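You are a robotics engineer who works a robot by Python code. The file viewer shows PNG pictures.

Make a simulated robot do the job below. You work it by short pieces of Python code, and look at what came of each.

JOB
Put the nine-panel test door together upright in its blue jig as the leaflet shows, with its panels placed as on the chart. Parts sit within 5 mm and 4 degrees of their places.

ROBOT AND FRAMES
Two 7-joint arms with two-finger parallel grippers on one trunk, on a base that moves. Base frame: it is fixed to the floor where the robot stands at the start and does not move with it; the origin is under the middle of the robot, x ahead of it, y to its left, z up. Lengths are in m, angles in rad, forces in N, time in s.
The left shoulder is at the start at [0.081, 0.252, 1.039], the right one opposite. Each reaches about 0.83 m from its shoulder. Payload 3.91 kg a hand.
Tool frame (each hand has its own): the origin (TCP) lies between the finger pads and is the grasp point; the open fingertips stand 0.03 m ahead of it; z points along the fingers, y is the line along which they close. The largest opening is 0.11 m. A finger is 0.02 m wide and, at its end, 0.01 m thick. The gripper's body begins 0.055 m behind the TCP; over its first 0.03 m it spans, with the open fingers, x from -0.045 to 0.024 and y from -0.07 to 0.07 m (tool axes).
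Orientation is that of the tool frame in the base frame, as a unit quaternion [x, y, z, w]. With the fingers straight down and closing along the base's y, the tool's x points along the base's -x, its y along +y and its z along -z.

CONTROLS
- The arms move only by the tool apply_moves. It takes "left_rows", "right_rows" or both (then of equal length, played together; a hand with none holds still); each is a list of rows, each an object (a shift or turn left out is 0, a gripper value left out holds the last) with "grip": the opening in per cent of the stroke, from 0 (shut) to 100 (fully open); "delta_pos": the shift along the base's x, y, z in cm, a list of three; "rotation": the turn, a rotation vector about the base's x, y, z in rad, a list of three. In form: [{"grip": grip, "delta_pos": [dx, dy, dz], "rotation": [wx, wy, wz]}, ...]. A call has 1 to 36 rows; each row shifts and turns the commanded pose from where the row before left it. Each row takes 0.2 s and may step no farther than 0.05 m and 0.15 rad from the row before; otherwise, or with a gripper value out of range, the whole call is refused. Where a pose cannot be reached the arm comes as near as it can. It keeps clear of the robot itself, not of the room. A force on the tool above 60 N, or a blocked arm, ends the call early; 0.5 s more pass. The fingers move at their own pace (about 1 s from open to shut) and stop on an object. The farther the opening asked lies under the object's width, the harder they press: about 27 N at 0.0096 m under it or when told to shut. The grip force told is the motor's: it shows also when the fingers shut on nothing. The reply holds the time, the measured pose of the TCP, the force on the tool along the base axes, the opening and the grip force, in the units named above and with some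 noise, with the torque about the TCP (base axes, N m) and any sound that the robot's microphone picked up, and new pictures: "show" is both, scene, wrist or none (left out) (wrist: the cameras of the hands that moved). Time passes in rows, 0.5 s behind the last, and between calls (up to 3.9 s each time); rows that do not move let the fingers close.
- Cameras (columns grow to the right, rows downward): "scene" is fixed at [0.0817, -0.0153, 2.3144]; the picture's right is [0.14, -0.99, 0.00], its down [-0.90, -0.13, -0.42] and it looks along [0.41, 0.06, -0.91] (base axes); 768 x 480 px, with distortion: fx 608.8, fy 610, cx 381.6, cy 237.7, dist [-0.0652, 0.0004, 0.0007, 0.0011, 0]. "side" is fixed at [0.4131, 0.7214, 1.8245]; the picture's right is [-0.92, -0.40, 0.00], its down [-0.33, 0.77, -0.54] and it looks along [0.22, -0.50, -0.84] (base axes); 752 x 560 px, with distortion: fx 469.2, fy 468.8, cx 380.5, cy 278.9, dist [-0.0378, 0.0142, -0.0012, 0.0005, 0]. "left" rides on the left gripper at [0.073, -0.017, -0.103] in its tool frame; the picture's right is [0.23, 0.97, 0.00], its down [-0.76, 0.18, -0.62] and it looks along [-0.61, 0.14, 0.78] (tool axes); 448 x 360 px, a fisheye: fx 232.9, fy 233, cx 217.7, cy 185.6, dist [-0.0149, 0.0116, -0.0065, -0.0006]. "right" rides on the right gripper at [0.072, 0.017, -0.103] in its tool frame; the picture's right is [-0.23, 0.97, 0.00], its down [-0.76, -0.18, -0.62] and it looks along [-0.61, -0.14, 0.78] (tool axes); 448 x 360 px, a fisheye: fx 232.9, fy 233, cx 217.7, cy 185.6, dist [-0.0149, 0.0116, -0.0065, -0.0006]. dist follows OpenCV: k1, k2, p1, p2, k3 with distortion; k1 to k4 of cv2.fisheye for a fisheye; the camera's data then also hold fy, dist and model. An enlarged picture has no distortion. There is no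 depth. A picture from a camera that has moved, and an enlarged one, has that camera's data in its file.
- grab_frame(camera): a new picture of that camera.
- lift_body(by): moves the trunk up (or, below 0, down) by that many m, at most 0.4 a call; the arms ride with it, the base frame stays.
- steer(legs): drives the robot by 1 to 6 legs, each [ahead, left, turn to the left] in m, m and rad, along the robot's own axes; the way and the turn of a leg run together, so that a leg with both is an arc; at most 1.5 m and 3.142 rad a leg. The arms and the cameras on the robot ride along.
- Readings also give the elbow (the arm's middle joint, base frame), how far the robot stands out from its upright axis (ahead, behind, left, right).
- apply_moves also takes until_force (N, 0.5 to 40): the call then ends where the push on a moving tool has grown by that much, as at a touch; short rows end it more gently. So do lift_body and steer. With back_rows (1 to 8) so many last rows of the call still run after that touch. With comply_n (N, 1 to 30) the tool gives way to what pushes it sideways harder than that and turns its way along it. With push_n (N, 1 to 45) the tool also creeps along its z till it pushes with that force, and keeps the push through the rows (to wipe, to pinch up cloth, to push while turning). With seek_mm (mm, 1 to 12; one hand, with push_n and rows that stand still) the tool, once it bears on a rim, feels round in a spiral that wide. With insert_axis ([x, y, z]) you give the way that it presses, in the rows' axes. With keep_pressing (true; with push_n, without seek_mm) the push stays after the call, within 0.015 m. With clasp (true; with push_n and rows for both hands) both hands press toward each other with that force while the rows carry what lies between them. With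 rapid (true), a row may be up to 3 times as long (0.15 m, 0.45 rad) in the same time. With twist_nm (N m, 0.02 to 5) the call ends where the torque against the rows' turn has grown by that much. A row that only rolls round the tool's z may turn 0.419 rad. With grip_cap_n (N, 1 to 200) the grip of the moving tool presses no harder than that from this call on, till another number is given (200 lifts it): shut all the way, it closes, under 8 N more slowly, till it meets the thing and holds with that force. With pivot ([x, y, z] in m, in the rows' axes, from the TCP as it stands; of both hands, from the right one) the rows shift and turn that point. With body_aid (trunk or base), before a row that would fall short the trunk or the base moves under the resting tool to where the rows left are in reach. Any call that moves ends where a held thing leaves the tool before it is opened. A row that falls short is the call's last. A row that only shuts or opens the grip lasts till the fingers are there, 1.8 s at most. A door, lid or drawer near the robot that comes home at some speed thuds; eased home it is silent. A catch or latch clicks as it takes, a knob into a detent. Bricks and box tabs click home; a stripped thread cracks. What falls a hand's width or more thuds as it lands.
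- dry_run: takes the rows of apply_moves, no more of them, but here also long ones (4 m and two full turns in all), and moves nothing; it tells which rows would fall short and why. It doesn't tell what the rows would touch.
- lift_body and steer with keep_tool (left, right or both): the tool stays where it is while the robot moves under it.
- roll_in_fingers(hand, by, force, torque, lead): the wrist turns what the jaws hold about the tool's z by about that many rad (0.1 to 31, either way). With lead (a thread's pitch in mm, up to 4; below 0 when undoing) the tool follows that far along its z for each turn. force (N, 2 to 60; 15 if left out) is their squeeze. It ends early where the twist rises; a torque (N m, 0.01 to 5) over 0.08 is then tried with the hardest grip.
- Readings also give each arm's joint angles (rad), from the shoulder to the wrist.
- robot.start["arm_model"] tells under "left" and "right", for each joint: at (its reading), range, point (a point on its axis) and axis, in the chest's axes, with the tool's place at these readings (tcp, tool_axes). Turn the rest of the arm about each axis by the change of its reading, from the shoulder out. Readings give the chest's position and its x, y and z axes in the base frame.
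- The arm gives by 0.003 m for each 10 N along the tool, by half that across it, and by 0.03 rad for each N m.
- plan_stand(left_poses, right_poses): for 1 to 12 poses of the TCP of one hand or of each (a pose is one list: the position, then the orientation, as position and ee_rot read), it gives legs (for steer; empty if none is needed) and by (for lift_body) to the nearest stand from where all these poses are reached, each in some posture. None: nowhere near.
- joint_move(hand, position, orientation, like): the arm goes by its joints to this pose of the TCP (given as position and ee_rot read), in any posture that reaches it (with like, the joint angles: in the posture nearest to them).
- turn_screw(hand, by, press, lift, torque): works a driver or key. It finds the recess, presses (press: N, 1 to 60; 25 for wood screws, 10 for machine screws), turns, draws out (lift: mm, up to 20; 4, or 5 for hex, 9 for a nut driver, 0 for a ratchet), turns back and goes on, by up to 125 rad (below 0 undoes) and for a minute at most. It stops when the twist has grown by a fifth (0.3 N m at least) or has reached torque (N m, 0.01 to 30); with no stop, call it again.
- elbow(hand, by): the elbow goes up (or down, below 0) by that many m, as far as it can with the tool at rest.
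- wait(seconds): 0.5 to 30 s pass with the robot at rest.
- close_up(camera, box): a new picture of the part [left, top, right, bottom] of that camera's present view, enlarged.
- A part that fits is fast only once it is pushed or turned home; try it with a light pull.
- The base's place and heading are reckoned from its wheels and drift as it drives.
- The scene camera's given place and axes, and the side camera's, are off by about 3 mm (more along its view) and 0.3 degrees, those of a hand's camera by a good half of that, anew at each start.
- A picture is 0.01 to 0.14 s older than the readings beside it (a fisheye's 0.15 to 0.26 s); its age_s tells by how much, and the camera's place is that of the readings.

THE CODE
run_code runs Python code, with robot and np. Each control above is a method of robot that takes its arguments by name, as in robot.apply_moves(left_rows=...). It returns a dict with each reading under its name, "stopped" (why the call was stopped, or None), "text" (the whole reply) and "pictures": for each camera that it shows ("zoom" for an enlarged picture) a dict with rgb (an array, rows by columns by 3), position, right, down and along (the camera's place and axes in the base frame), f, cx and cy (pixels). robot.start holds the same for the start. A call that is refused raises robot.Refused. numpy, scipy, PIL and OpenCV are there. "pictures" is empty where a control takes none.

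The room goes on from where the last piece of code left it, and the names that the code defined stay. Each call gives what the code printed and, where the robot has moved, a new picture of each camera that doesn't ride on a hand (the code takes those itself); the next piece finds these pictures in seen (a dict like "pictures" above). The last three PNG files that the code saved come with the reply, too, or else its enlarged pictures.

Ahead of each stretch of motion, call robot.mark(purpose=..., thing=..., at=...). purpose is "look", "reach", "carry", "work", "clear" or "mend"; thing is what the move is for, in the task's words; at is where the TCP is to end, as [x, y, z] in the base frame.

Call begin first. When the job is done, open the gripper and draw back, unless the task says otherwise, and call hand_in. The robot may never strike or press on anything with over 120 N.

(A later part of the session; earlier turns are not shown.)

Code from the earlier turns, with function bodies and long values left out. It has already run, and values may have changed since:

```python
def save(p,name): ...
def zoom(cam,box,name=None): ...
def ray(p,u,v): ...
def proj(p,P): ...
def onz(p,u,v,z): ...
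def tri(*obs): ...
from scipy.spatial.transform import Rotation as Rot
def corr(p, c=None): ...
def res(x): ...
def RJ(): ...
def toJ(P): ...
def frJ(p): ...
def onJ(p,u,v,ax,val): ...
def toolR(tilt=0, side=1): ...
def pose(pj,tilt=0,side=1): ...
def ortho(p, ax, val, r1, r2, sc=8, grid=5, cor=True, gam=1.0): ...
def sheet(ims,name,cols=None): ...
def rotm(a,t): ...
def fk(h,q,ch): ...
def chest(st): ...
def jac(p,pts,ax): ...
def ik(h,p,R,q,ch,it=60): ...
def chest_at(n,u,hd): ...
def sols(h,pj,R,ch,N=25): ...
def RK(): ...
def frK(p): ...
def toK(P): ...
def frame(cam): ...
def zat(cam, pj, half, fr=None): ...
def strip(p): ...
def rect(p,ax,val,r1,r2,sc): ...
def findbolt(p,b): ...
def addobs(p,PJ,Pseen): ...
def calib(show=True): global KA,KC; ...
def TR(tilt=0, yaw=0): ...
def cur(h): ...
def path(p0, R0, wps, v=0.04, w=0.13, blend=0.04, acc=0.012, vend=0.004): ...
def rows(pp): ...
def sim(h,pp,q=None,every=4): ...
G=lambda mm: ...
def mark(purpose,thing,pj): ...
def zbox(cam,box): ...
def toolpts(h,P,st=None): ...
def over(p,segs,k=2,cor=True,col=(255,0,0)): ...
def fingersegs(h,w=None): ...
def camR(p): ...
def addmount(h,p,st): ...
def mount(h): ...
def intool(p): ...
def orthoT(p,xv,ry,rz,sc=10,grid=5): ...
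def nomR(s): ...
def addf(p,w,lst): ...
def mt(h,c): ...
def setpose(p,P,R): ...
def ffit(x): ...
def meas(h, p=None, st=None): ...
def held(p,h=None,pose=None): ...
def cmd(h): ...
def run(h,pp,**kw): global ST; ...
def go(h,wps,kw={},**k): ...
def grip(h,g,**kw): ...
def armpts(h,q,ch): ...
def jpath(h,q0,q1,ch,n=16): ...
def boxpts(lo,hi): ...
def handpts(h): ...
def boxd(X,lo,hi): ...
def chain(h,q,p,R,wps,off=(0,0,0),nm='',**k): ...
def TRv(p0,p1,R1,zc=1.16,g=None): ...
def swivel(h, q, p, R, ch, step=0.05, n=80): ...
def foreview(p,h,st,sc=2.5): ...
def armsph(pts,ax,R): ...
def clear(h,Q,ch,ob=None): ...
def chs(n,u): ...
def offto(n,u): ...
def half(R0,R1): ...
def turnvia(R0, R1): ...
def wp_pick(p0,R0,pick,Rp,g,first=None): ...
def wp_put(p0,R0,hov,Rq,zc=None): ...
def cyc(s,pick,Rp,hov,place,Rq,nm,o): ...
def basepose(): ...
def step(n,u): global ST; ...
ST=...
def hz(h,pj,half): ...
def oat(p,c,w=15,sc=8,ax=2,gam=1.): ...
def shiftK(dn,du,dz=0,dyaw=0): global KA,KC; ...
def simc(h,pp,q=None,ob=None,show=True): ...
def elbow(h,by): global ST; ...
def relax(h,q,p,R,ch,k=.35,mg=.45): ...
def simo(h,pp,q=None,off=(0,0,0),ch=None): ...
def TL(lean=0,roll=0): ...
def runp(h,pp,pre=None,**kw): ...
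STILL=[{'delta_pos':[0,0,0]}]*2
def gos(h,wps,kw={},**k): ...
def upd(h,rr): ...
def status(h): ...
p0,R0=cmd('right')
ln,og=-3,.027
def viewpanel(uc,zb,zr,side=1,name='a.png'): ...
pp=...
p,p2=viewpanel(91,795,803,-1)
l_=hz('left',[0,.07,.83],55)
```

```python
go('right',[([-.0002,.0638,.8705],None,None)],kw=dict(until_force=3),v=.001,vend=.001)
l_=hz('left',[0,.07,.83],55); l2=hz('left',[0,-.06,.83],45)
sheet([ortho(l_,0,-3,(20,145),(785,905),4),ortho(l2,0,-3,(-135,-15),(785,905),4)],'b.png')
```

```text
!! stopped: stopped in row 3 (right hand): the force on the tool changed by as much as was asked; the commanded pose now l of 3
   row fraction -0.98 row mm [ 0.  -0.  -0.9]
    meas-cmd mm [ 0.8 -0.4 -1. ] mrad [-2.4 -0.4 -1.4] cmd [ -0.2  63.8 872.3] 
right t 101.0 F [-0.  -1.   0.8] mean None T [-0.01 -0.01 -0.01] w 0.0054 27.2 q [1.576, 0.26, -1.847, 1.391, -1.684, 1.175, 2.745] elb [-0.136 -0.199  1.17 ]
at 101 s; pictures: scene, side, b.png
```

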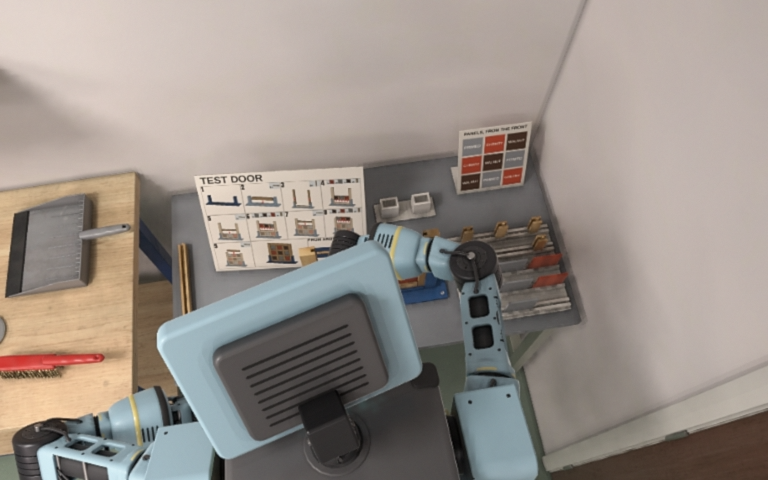

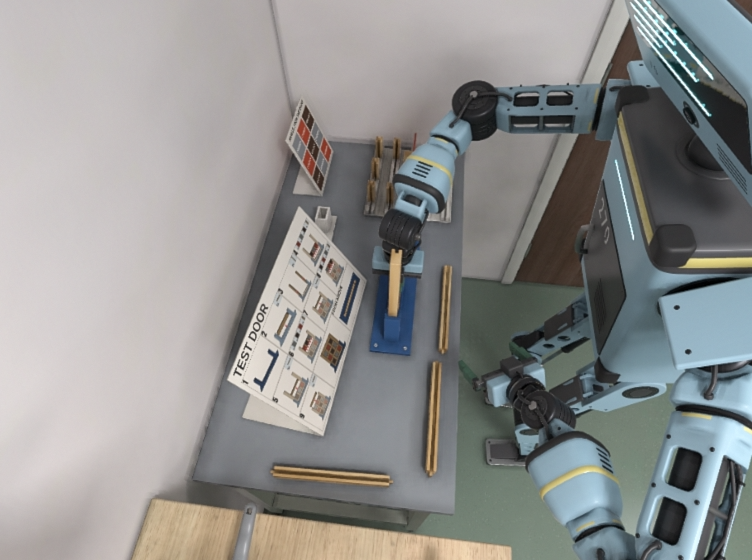

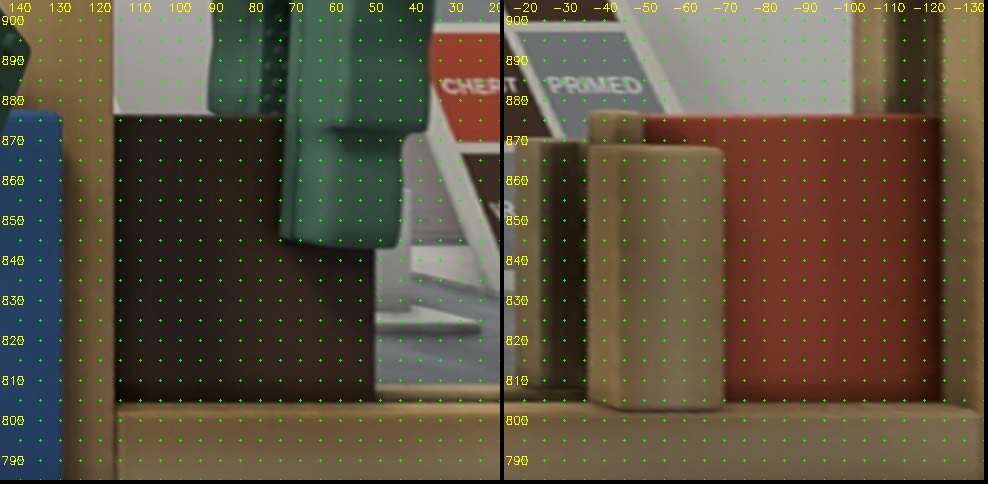

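```python
ln=2
mark('reach','muntin, bottom row left',[.0497,-.2797,.845])
p0,R0=cmd('right')
pp=path(p0,R0,[([0,.055,.93],R0,None),([-.125,.03,.96],TL(0,155),G(34)),([-.12,-.28,.96],TL(ln,172),None),([.0502,-.2795,.94],TL(ln,180),None),([.0502,-.2795,.885],None,None)],blend=.04); simc('right',pp)
run('right',[{'grip':G(24)}]+rows(pp)+STILL[:1])
p=hz('right',[.0497,-.28,.842],45)
sheet([oat(p,[.0497,-.28,.842],25,9),p['rgb']],'a.png')
```

```text
n 20 q [ 1.64  0.83 -1.9   1.28 -1.56  1.16  2.04] elb [-0.21 -0.37  1.2 ] err 0.000 {'stL': (21, 15), 'stR': (23, 36), 'wall': (41, 171)} end {'stL': (340, 350), 'stR': (62, 69), 'wall': (122, 174)}
    meas-cmd mm [0.9 0.4 0.4] mrad [ 1.7 -2.1  1.4] cmd [  50.2 -279.5  885. ] 
right t 106.0 F [ 0.9 -0.5  0.1] mean None T [ 0.03  0.   -0.05] w 0.0343 0.1 q [1.646, 0.822, -1.915, 1.269, -1.552, 1.148, 2.037] elb [-0.212 -0.369  1.202]
at 106 s; pictures: scene, side, a.png
```

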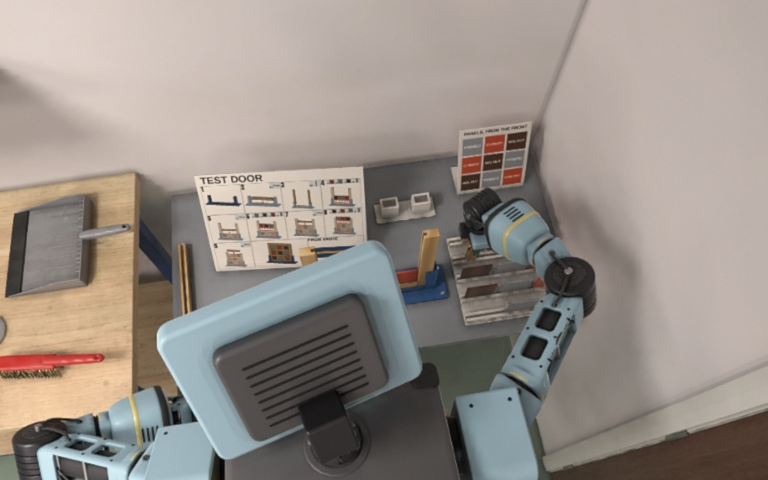

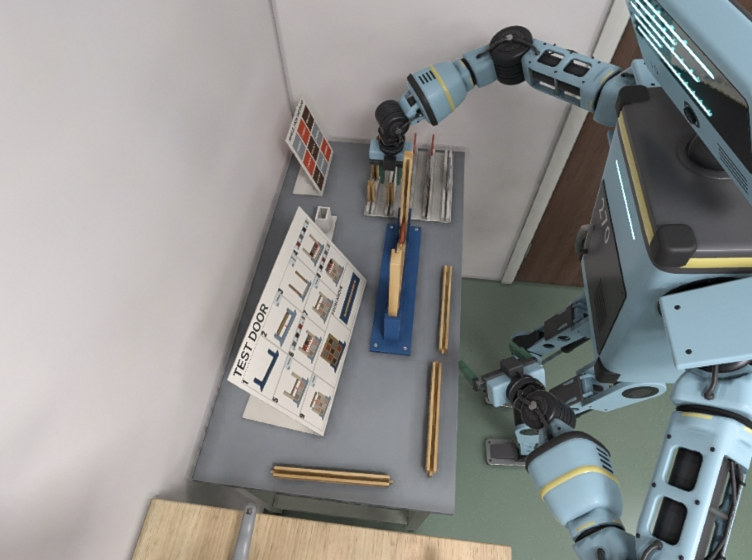

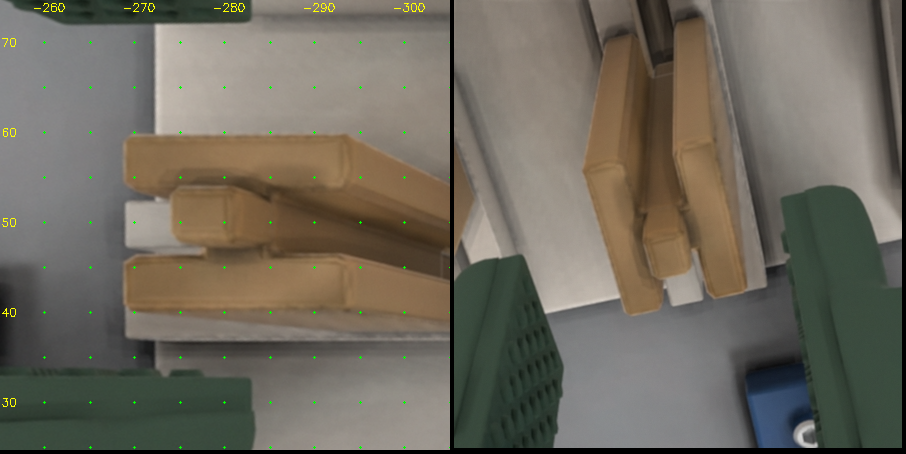

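```python
go('right',[([.05,-.2805,.845],None,None)],v=.025)
grip('right',0)
mark('carry','muntin, bottom row left',[0,.046,.87])
pp=path(*cmd('right'),[([.05,-.2805,.96],TL(ln,180),None),([-.12,-.28,.98],TL(ln,170),None),([-.125,.03,.98],TL(ln,152),None),([-.0002,.0445,.98],TL(ln,180),None),([-.0002,.0445,.953],None,None)],blend=.035); simc('right',pp)
run('right',rows(pp)+STILL)
def viewmuntin(uc,zb,zp,zr,side,name='a.png'):
    # uc: the held muntin's middle, zb: its lower shoulder, zp: panel top, zr: rail top; side: +1 camera toward +u
    p=hz('right',[0,uc/1000,zb/1000],55); p2=hz('right',[0,uc/1000,zr/1000],35); l_=hz('left',[0,uc/1000,zb/1000],48); r=(uc-35,uc+35)
    sheet([ortho(p,2,zp,r,(-16,16),9),ortho(p,2,zb,r,(-16,16),9),ortho(p2,2,zr,r,(-16,16),9),p['rgb'],ortho(l_,0,-10,r,(zb-25,zb+30),7),ortho(l_,0,-3,r,(zb-25,zb+30),7)],name,2)
viewmuntin(44,886,875,803,-1)
```

```text
meas-cmd mm [2.3 1.3 0. ] mrad [ 3.3 -0.9  1.4] cmd [  50.  -280.5  845. ] 
right t 106.9 F [0.2 0.6 0.5] mean None T [-0.02 -0.04 -0.02] w 0.0343 0.0 q [1.564, 0.78, -1.913, 1.183, -1.557, 1.084, 2.005] elb [-0.208 -0.359  1.181]
    meas-cmd mm [2.4 1.3 0. ] mrad [ 3.3 -0.9  1.4] cmd [  50.  -280.5  845. ] 
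right t 107.5 F [ 0.   0.7 -0.1] mean [-0.03, 0.21, -0.35] T [-0.03  0.01  0.  ] w 0.0197 26.6 q [1.564, 0.78, -1.913, 1.185, -1.557, 1.082, 2.007] elb [-0.208 -0.359  1.181]
  n 21 q [ 1.71  0.31 -1.8   1.51 -1.62  1.36  2.79] elb [-0.13 -0.22  1.22] err 0.000 {'stL': (30, 18), 'stR': (53, 36), 'wall': (39, 170)} end {'stL': (30, 26), 'stR': (53, 69), 'wall': (275, 498)}
    meas-cmd mm [0.8 1.4 0.7] mrad [-0.7  1.1  1.4] cmd [ -0.2  44.5 953. ] 
right t 112.2 F [ 0.3 -0.3 -1.1] mean [0.04, 0.52, -0.55] T [-0.   -0.01 -0.01] w 0.0197 27.2 q [1.742, 0.304, -1.834, 1.51, -1.59, 1.332, 2.786] elb [-0.13  -0.214  1.226]
at 112 s; pictures: scene, side, a.png
```

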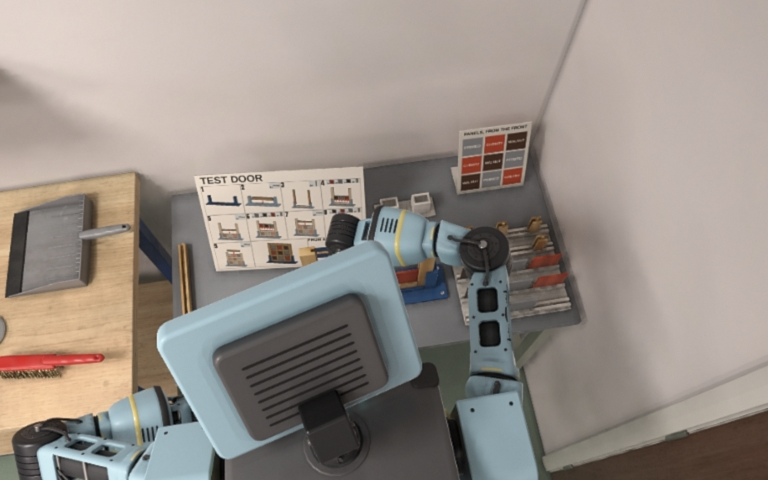

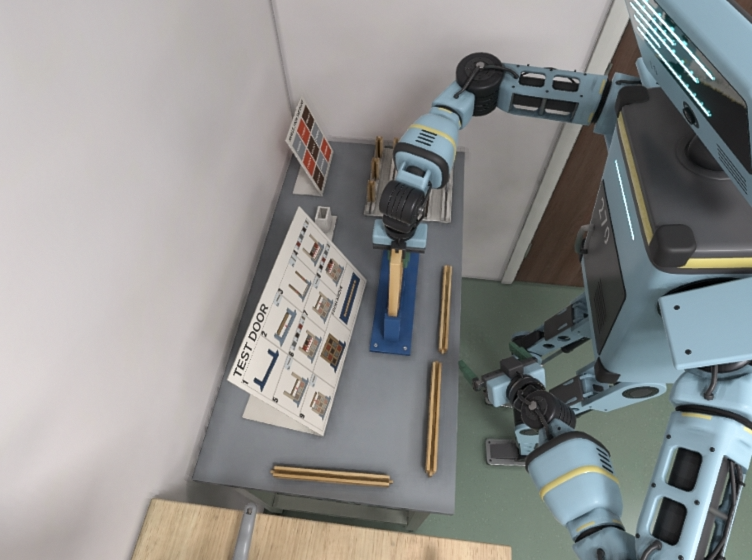

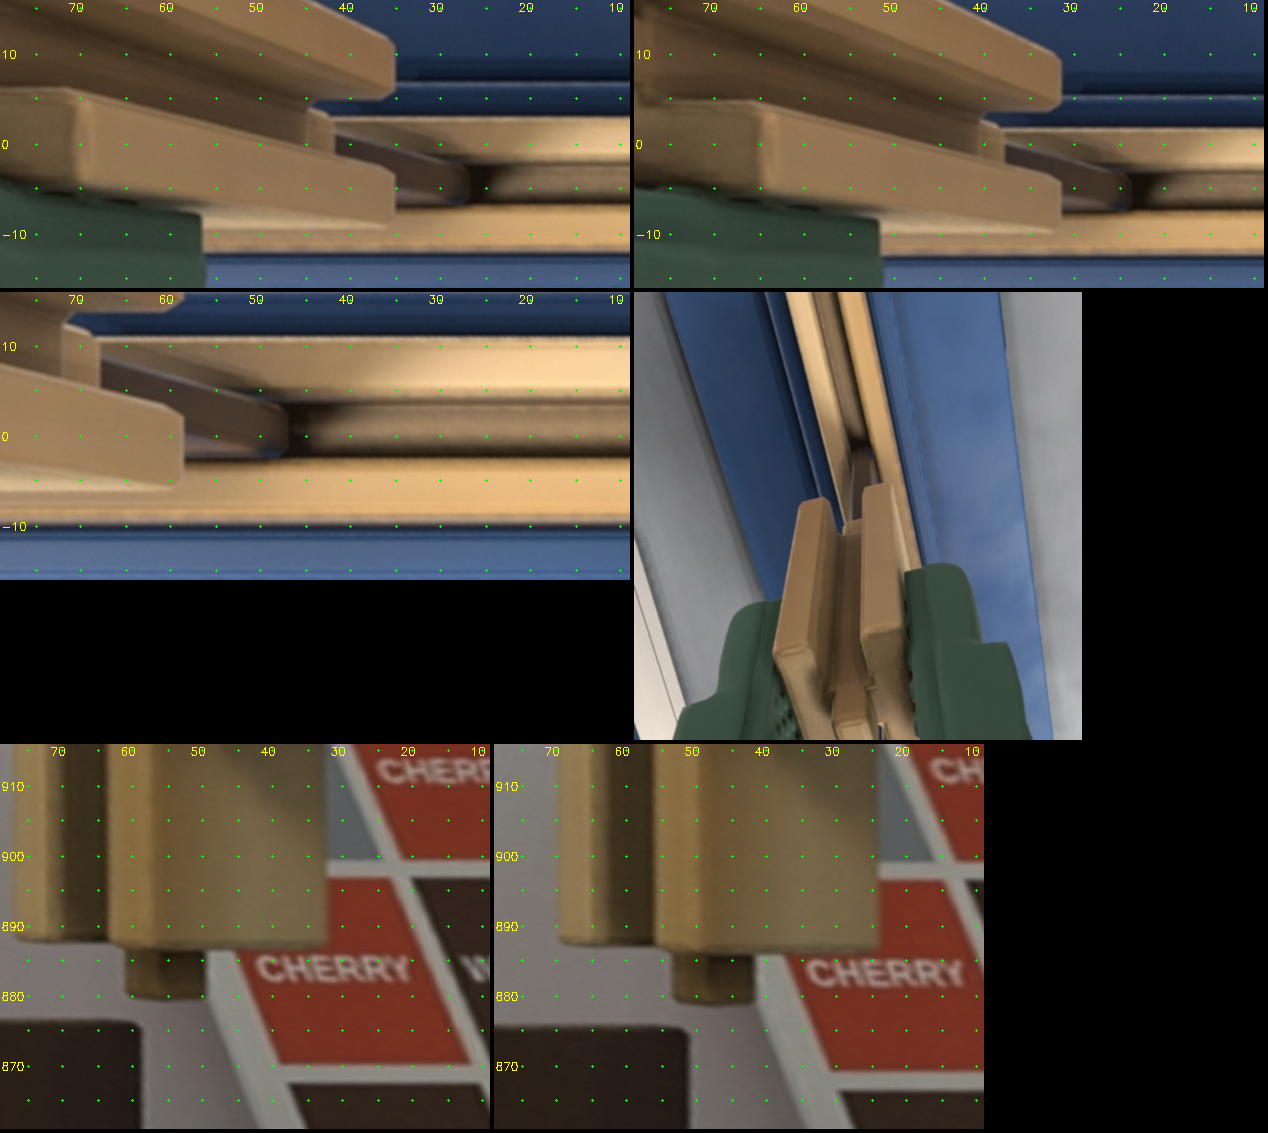

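```python
go('right',[([.0007,.0435,.948],None,None),([.0007,.0435,.885],None,None),([.0008,.0455,.873],None,None),([.0008,.0455,.8685],None,None)],kw=dict(until_force=4),v=.005,blend=.003,vend=.002)
l_=hz('left',[0,.05,.83],55); p=hz('right',[0,.03,.82],50)
sheet([ortho(l_,0,-10,(10,135),(785,905),5),ortho(p,2,803,(0,60),(-18,18),9)],'a.png')
```

```text
!! stopped: stopped in row 18 (right hand): the force on the tool changed by as much as was asked; the commanded pose now  of 18
   row fraction 0.28 row mm [ 0.   0.1 -4.4]
    meas-cmd mm [1.5 0.9 0.1] mrad [-0.7  1.1  1.4] cmd [  0.8  45.4 871.7] 
right t 116.6 F [-0.2  0.5  1.3] mean None T [-0.02 -0.04 -0.02] w 0.0197 26.7 q [1.6, 0.253, -1.888, 1.384, -1.684, 1.223, 2.752] elb [-0.133 -0.199  1.178]
at 117 s; pictures: scene, side, a.png
```

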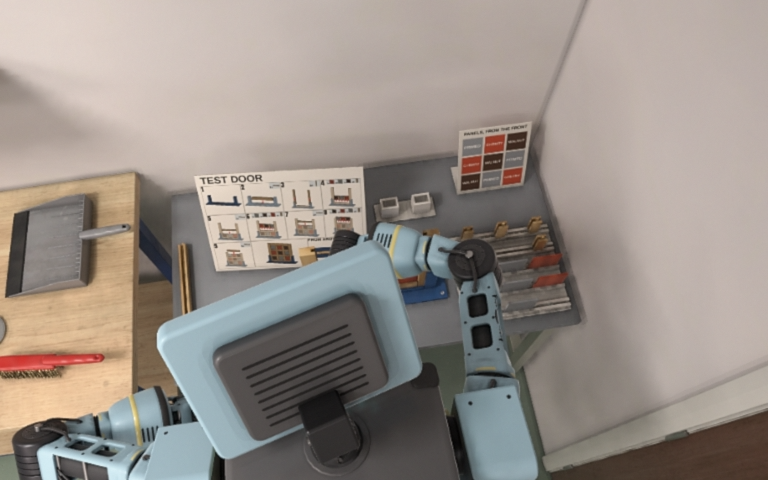

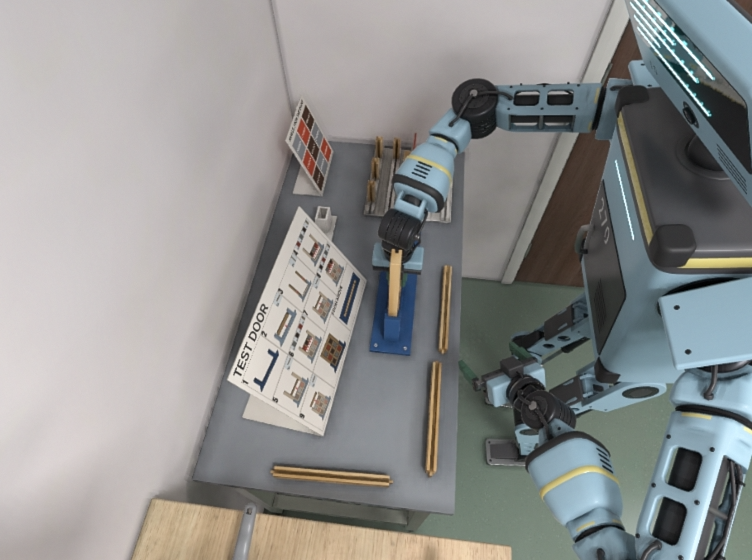

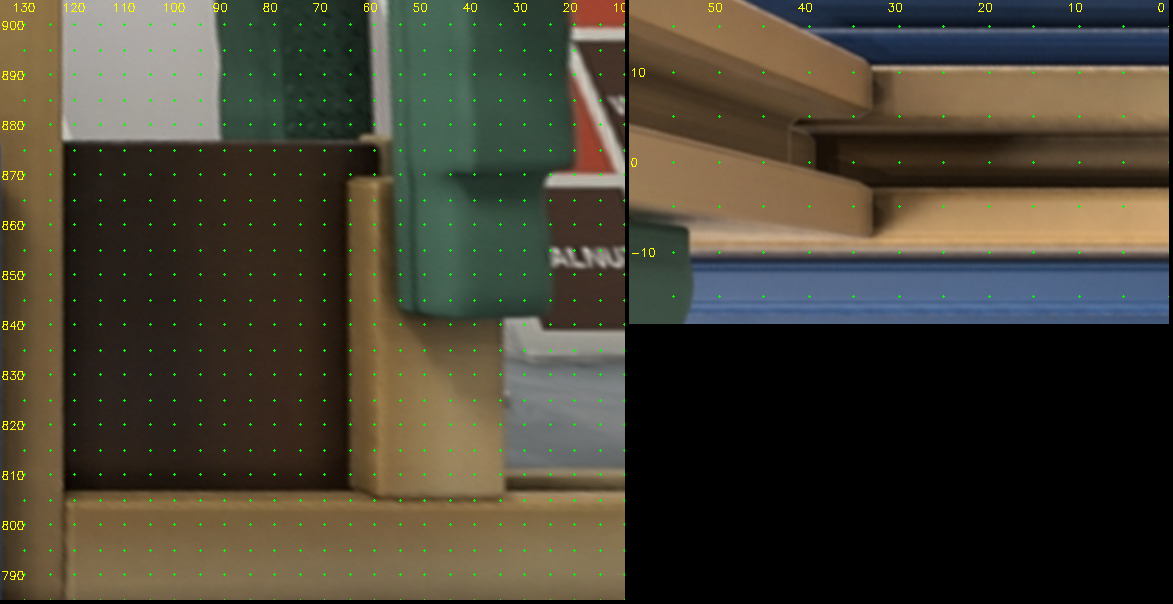

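```python
ln=11
mark('reach','primed panel, bottom row',[-.1142,-.372,.843])
p0,R0=cmd('right')
pp=path(p0,R0,[([0,.04,.93],R0,None),([-.125,.02,.96],TL(4,155),G(24)),([-.1142,-.372,.94],TL(ln,180),None),([-.1142,-.372,.885],None,None)],blend=.04); simc('right',pp)
run('right',[{'grip':G(32)}]+rows(pp)+STILL[:1])
p=hz('right',[-.115,-.40,.843],60); l_=hz('left',[0,0,.84],85)
sheet([ortho(p,2,843,(-450,-340),(-135,-95),7),ortho(l_,0,-10,(-135,135),(785,905),3)],'a.png',1)
```

```text
n 18 q [ 1.68  1.34 -2.01  1.87 -1.93  1.2   2.23] elb [-0.35 -0.46  1.22] err 0.000 {'stL': (23, 24), 'stR': (24, 35), 'wall': (31, 98)} end {'stL': (418, 425), 'stR': (159, 147), 'wall': (34, 98)}
    meas-cmd mm [0.7 2.  0.8] mrad [ 1.3 -1.   2.8] cmd [-114.2 -372.   885. ] 
right t 121.2 F [-0.2  0.2 -0.3] mean None T [0.01 0.03 0.  ] w 0.0239 0.0 q [1.754, 1.323, -2.098, 1.868, -1.92, 1.169, 2.238] elb [-0.35  -0.459  1.226]
at 121 s; pictures: scene, side, a.png
```

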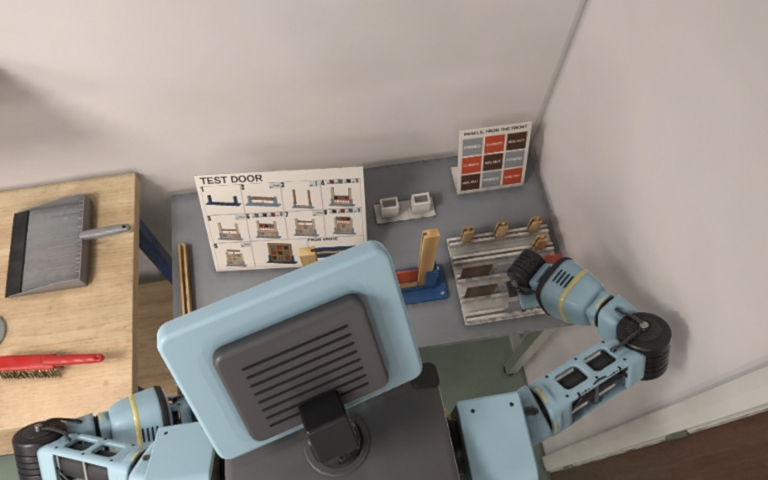

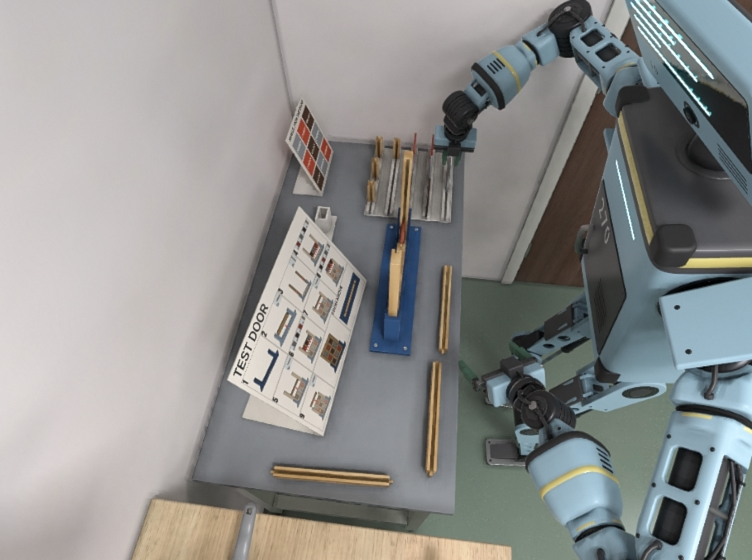

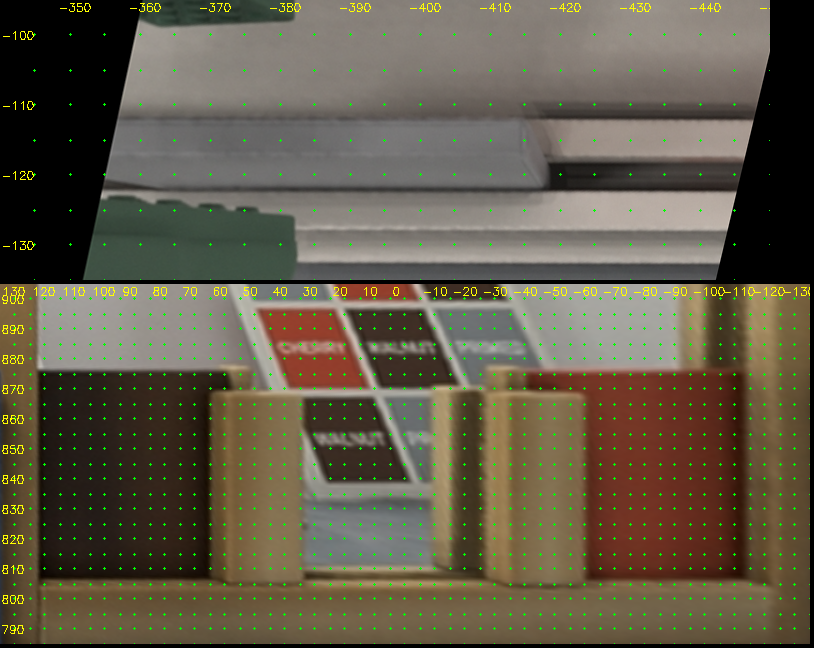

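```python
go('right',[([-.1147,-.372,.843],None,None)],v=.025)
grip('right',0)
mark('carry','primed panel, bottom row middle',[0,.002,.873])
pp=path(*cmd('right'),[([-.1147,-.372,.97],TL(ln,180),None),([-.125,0,.99],TL(ln,153),None),([.0004,.0026,.99],TL(ln,180),None),([.0004,.0026,.961],None,None)],blend=.035); simc('right',pp)
run('right',rows(pp)+STILL)
def viewmid(zb,zm,zr,side,name='a.png'):
    ue=40*side; p=hz('right',[0,ue/1000,(zb+5)/1000],45); p2=hz('right',[0,0,(zb-30)/1000],60); l_=hz('left',[0,0,zb/1000],55); r=(ue-30,ue+30)
    sheet([ortho(p,2,zm,r,(-16,16),10),ortho(p,2,zb,r,(-16,16),10),ortho(p2,2,zr,(-45,45),(-16,16),7),ortho(p2,2,zb,(-45,45),(-16,16),7),ortho(l_,0,-3,(-65,65),(zb-25,zb+20),6),p2['rgb']],name,2)
viewmid(881,867.5,803,-1)
```

```text
meas-cmd mm [ 1.9 -0.7 -0.4] mrad [ 1.3 -1.   2.8] cmd [-114.7 -372.   843. ] 
right t 122.2 F [ 0.1 -0.3 -1.2] mean None T [-0.01  0.01 -0.02] w 0.0239 0.2 q [1.724, 1.257, -2.185, 1.798, -1.944, 1.047, 2.278] elb [-0.328 -0.451  1.214]
    meas-cmd mm [ 2.  -0.5  0.3] mrad [ 1.3 -1.   2.8] cmd [-114.7 -372.   843. ] 
right t 122.8 F [-0.9 -0.6  0. ] mean [-0.4, 0.1, -0.39] T [-0.01  0.03 -0.02] w 0.0054 26.8 q [1.724, 1.255, -2.185, 1.798, -1.944, 1.049, 2.279] elb [-0.331 -0.453  1.216]
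  n 19 q [ 1.81  0.33 -1.91  1.55 -1.59  1.43  2.79] elb [-0.13 -0.22  1.24] err 0.000 {'stL': (50, 39), 'stR': (58, 35), 'wall': (30, 98)} end {'stL': (50, 49), 'stR': (58, 43), 'wall': (266, 472)}
    meas-cmd mm [ 2.2  1.1 -0.3] mrad [ 4.5  1.1 -0.2] cmd [  0.4   2.6 961. ] 
right t 127.1 F [ 0.3 -0.2 -0.1] mean [-0.18, -0.41, 0.02] T [-0.01  0.01  0.01] w 0.0053 27.2 q [1.775, 0.333, -1.868, 1.532, -1.618, 1.452, 2.782] elb [-0.133 -0.223  1.236]
at 127 s; pictures: scene, side, a.png
```

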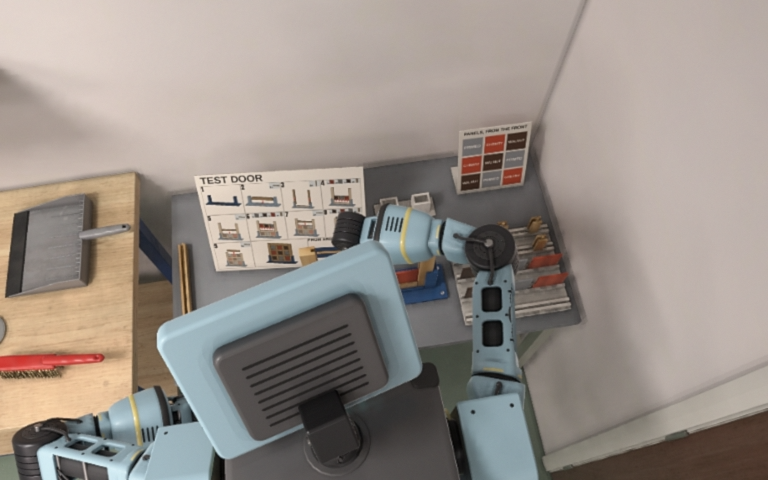

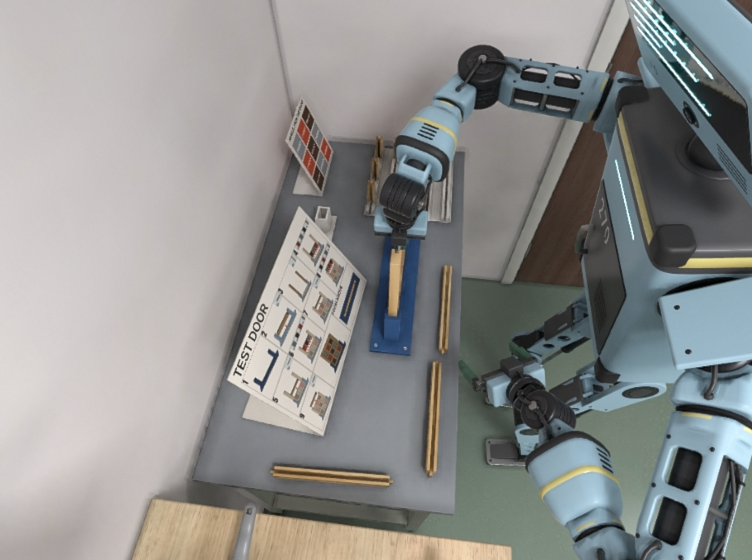

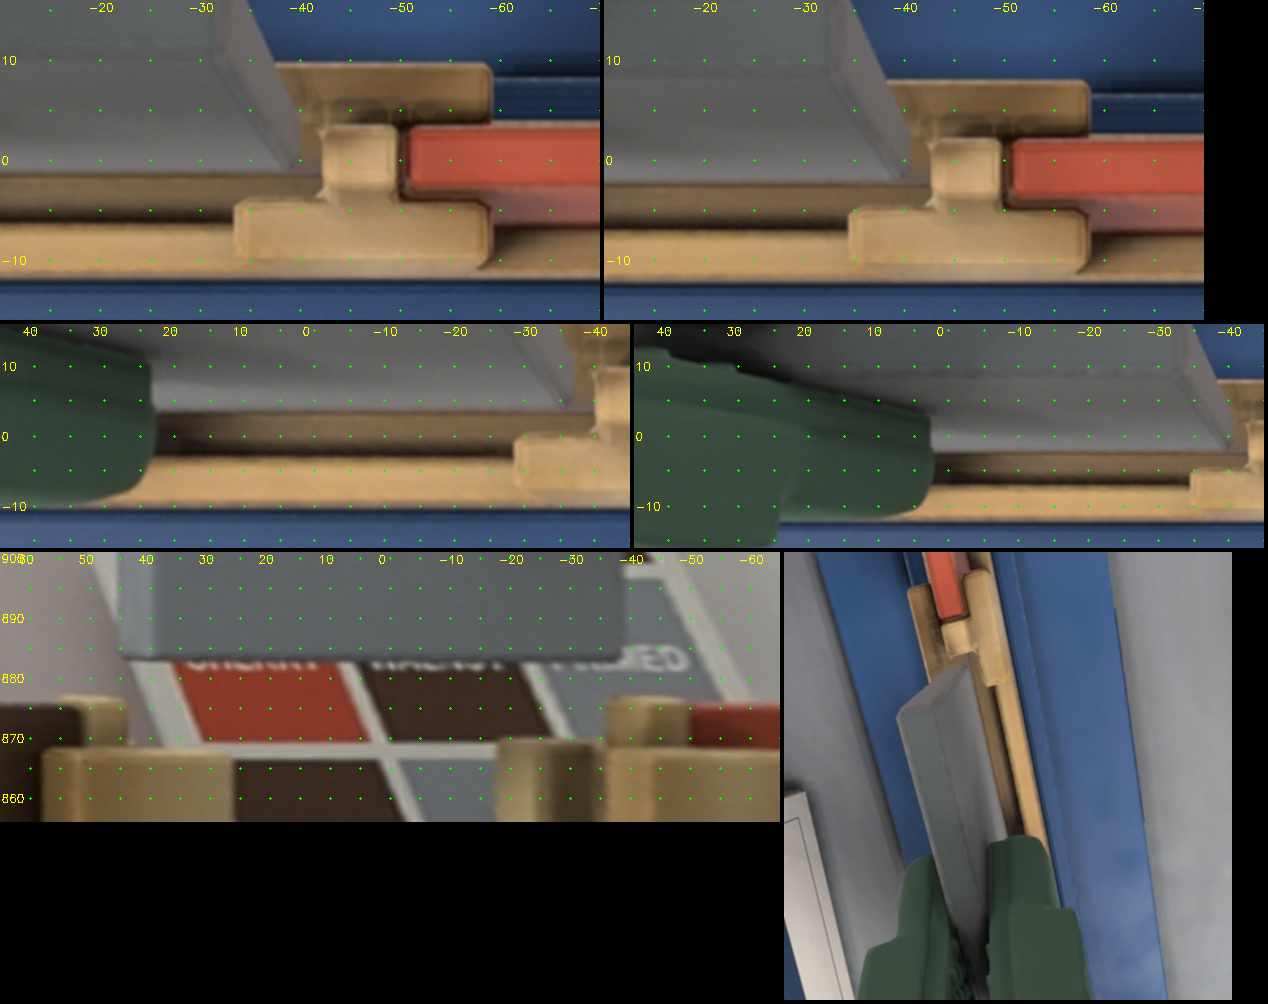

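```python
Rr=Rot.from_euler('z',-.005).as_matrix()@TL(ln,180)
pp=path(*cmd('right'),[([.0003,.0032,.956],Rr,None),([.0004,.0032,.8705],None,None)],v=.005,blend=.002,vend=.002); simc('right',pp)
run('right',pp,until_force=4)
l_=hz('left',[0,0,.84],85)
sheet([ortho(l_,0,-3,(-135,135),(785,905),4)],'a.png',1)
```

```text
n 19 q [ 1.59  0.29 -1.89  1.42 -1.76  1.36  2.77] elb [-0.14 -0.21  1.18] err 0.000 {'stL': (36, 48), 'stR': (12, 43), 'wall': (265, 472)} end {'stL': (36, 48), 'stR': (12, 44), 'wall': (279, 473)}
!! stopped: stopped in row 19 (right hand): the force on the tool changed by as much as was asked; the commanded pose now  of 19
   row fraction 0.25 row mm [ 0.  -0.  -4.4]
    meas-cmd mm [ 0.5  0.8 -0.7] mrad [3.3 2.9 7.4] cmd [  0.4   3.2 873.8] 
right t 131.6 F [-0.  -0.7  0. ] mean None T [-0.01  0.01 -0.02] w 0.0053 27.1 q [1.634, 0.276, -1.946, 1.407, -1.709, 1.323, 2.765] elb [-0.133 -0.206  1.189]
at 132 s; pictures: scene, side, a.png
```

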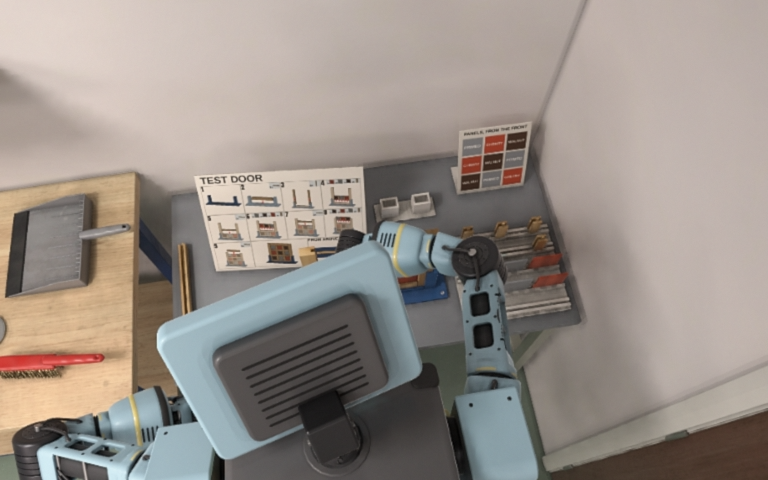

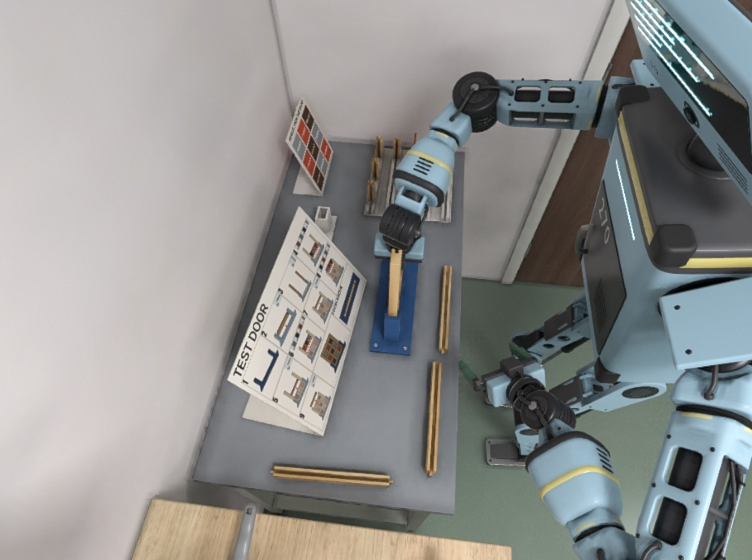

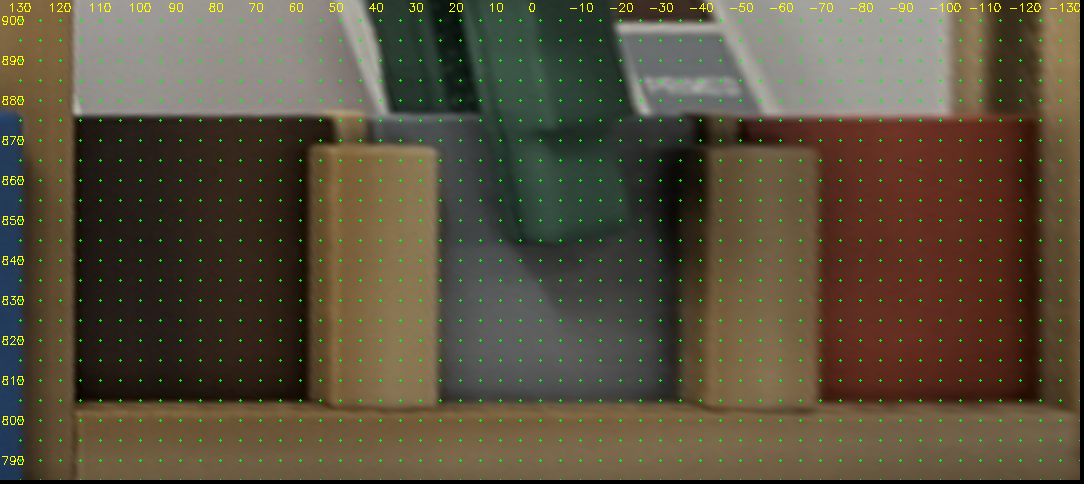

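```python
ln=18; ug=-.035
RY=Rot.from_euler('z',-.0094).as_matrix()
mark('reach','lower middle rail',[-.1292,.0253,.7915])
p0,R0=cmd('right')
pp=path(p0,R0,[([0,.008,.93],R0,None),([-.115,.0,.94],TL(12,140),G(32)),([-.135,.01,.90],TL(15,60),None),([-.1292,.0253,.86],RY@TL(ln,0),None),([-.1292,.0253,.83],None,None)],blend=.03,w=.148); q=simc('right',pp)
p2=path([-.1292,.0253,.7915],RY@TL(ln,0),[([-.1292,.0253,.9],None,None),([-.11,-.02,1.15],TL(ln,0),None),([0,ug,1.15],None,None),([0,ug,1.125],None,None)]); q=simc('right',p2,q)
p3=path(p2[-1][0],TL(ln,0),[([0,ug,.90],None,None)],v=.008); q=simc('right',p3,q)
print(robot.dry_run(right_rows=rows(pp))['text'])
```

```text
n 26 q [ 1.57  0.21 -2.07  1.73 -1.85  1.4   0.08] elb [-0.14 -0.18  1.16] err 0.000 {'stL': (35, 26), 'stR': (14, 44), 'wall': (243, 468)} end {'stL': (67, 57), 'stR': (59, 130), 'wall': (300, 549)}
  n 15 q [ 2.21  0.36 -1.99  1.6  -1.29  1.61 -0.46] elb [-0.16 -0.23  1.37] err 0.000 {'stL': (67, 57), 'stR': (59, 107), 'wall': (235, 490)} end {'stL': (165, 103), 'stR': (174, 123), 'wall': (255, 490)}
  n 29 q [ 1.73  0.31 -2.02  1.49 -1.69  1.4  -0.35] elb [-0.13 -0.22  1.22] err 0.000 {'stL': (52, 21), 'stR': (17, 61), 'wall': (255, 490)} end {'stL': (52, 21), 'stR': (17, 61), 'wall': (267, 490)}
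every row is in reach
at 132 s; pictures: scene, side
```

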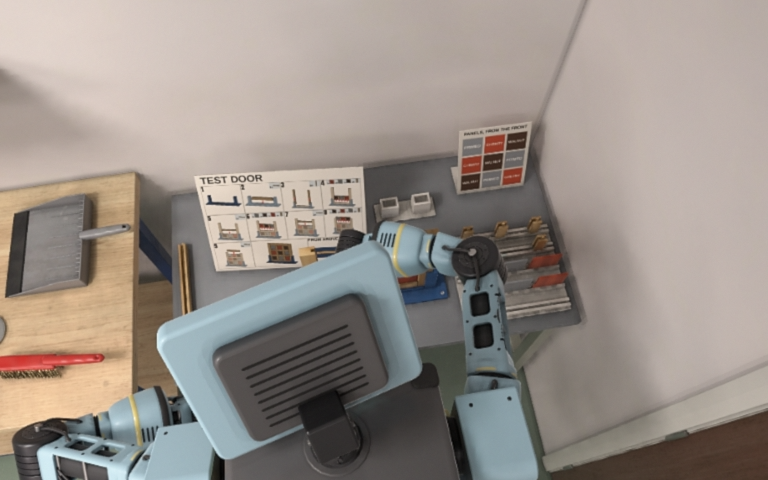

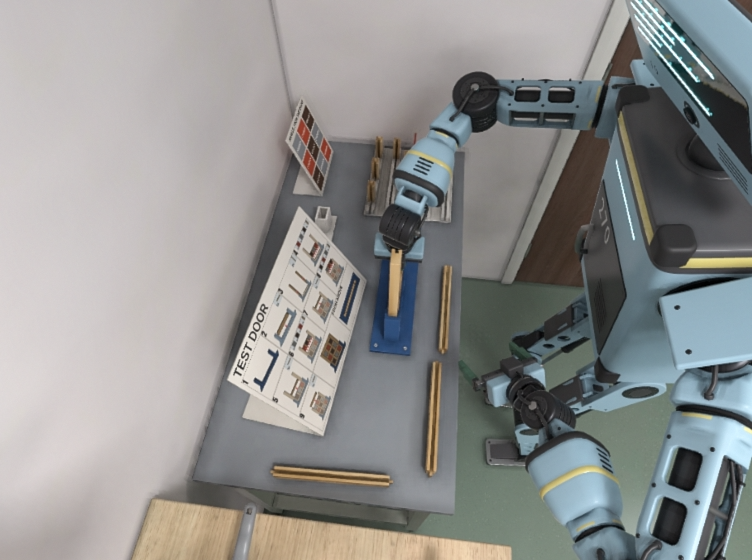

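```python
run('right',[{'grip':G(24)}]+rows(pp)+STILL[:1])
p=held(zbox('right',[130,0,330,230]))
s1=zat('scene',[0,.135,1.083],12); s2=zat('scene',[0,-.135,1.083],12); d1=zat('side',[0,.135,1.083],16); d2=zat('side',[0,-.135,1.083],14)
sheet([ortho(p,2,783.5,(-80,170),(-150,-110),4.5),np.hstack([ortho(s1,2,1083.5,(115,165),(-15,15),10),ortho(s2,2,1083.5,(-165,-115),(-15,15),10)]),np.hstack([ortho(d1,2,1083.5,(115,165),(-15,15),10),ortho(d2,2,1083.5,(-165,-115),(-15,15),10)])],'a.png',1)
```

```text
meas-cmd mm [ 1.1  1.8 -1.1] mrad [-1.1  3.  -0.4] cmd [-129.2   25.3  830. ] 
right t 137.7 F [ 0.1  0.7 -0.2] mean None T [-0.02 -0.06  0.02] w 0.0322 0.1 q [1.667, 0.141, -2.19, 1.719, -1.756, 1.279, 0.103] elb [-0.128 -0.168  1.191]
at 138 s; pictures: scene, side, a.png
```

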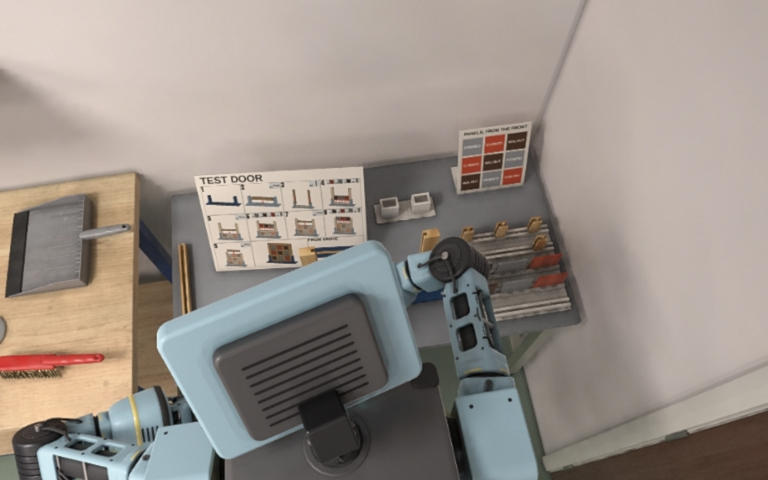

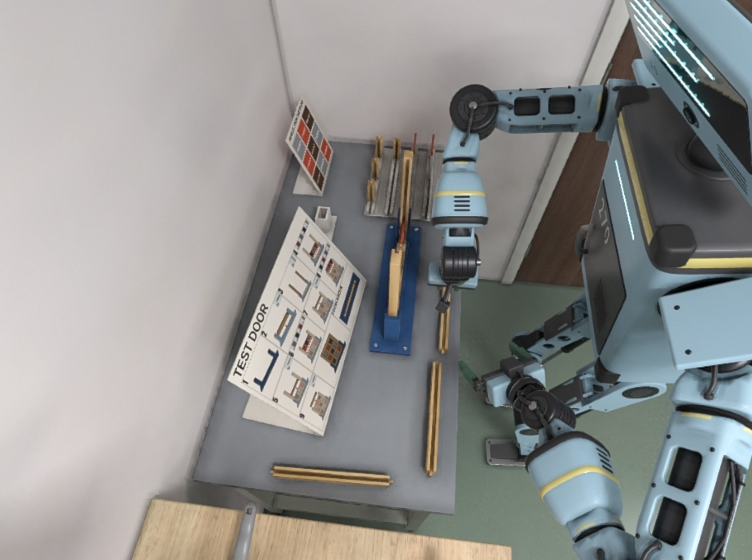

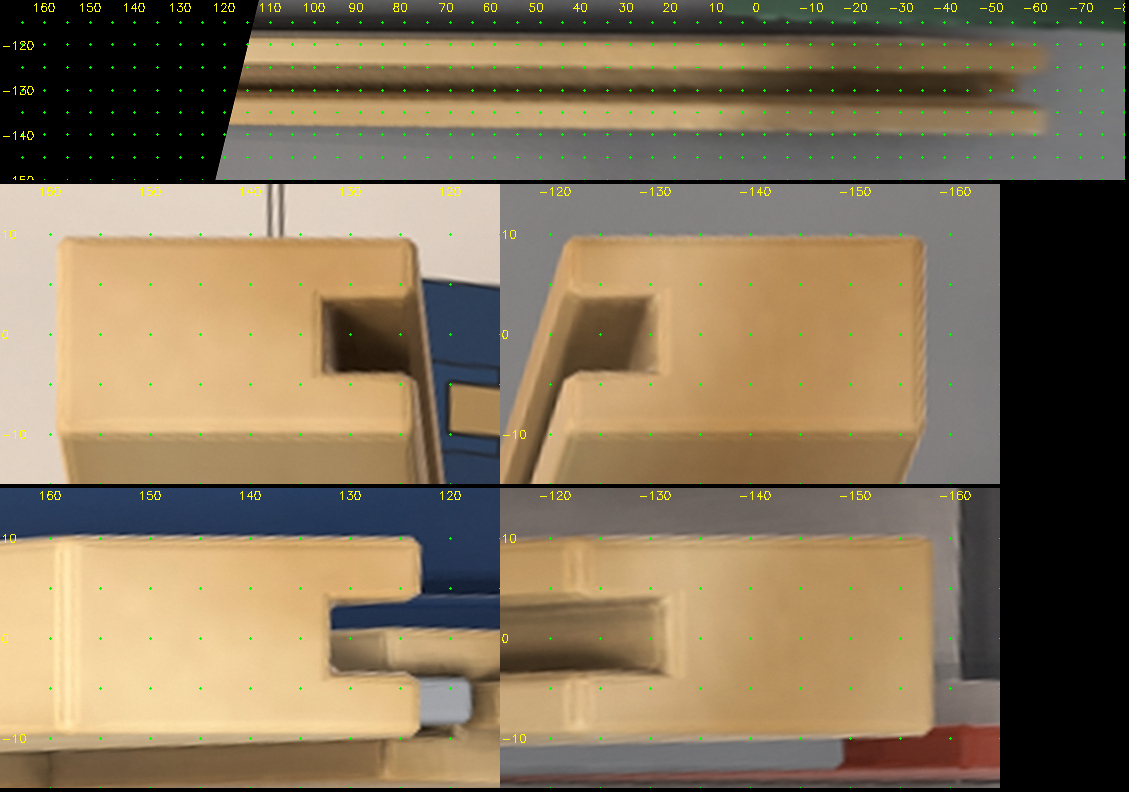

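```python
go('right',[([-.1292,.0253,.7915],None,None)],v=.02)
grip('right',0)
mark('carry','lower middle rail',[0,ug,.902])
RT=TL(ln+2,0)
pp=path(*cmd('right'),[([-.1292,.0253,.9],None,None),([-.11,-.025,1.16],RT,None),([0,ug-.001,1.155],None,None),([0,ug-.001,1.13],None,None)],blend=.035); simc('right',pp)
run('right',rows(pp)+STILL)
d1=zat('side',[0,.11,1.10],32); s1=zat('scene',[0,.125,1.09],16); s2=zat('scene',[0,-.125,1.09],16); p=held(zbox('right',[130,0,330,230]))
sheet([d1['rgb'],p['rgb'],s1['rgb'],s2['rgb']],'a.png',2)
```

```text
meas-cmd mm [ 1.3  1.1 -0.3] mrad [-1.1  3.  -0.4] cmd [-129.2   25.3  791.5] 
right t 138.7 F [0.  0.7 0.2] mean None T [0.   0.01 0.  ] w 0.0322 0.1 q [1.585, 0.115, -2.224, 1.627, -1.803, 1.237, 0.086] elb [-0.131 -0.156  1.165]
    meas-cmd mm [ 0.9  1.  -0.6] mrad [-1.1  3.  -0.4] cmd [-129.2   25.3  791.5] 
right t 139.5 F [ 0.1 -0.   0.4] mean [0.08, -0.09, 0.1] T [-0.   -0.01 -0.02] w 0.0193 26.9 q [1.585, 0.113, -2.224, 1.627, -1.805, 1.237, 0.087] elb [-0.131 -0.156  1.165]
  n 15 q [ 2.25  0.33 -2.03  1.59 -1.27  1.61 -0.46] elb [-0.16 -0.22  1.38] err 0.000 {'stL': (66, 56), 'stR': (57, 106), 'wall': (239, 491)} end {'stL': (166, 103), 'stR': (179, 129), 'wall': (262, 491)}
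    meas-cmd mm [2.  1.4 0. ] mrad [ 0.8 -2.2 -0.8] cmd [   0.  -36. 1130.] 
right t 143.0 F [0.3 0.  0.1] mean [-0.14, 0.15, -0.71] T [-0.04 -0.02 -0.04] w 0.0193 26.9 q [2.142, 0.358, -1.894, 1.569, -1.363, 1.712, -0.442] elb [-0.153 -0.231  1.352]
at 143 s; pictures: scene, side, a.png
```

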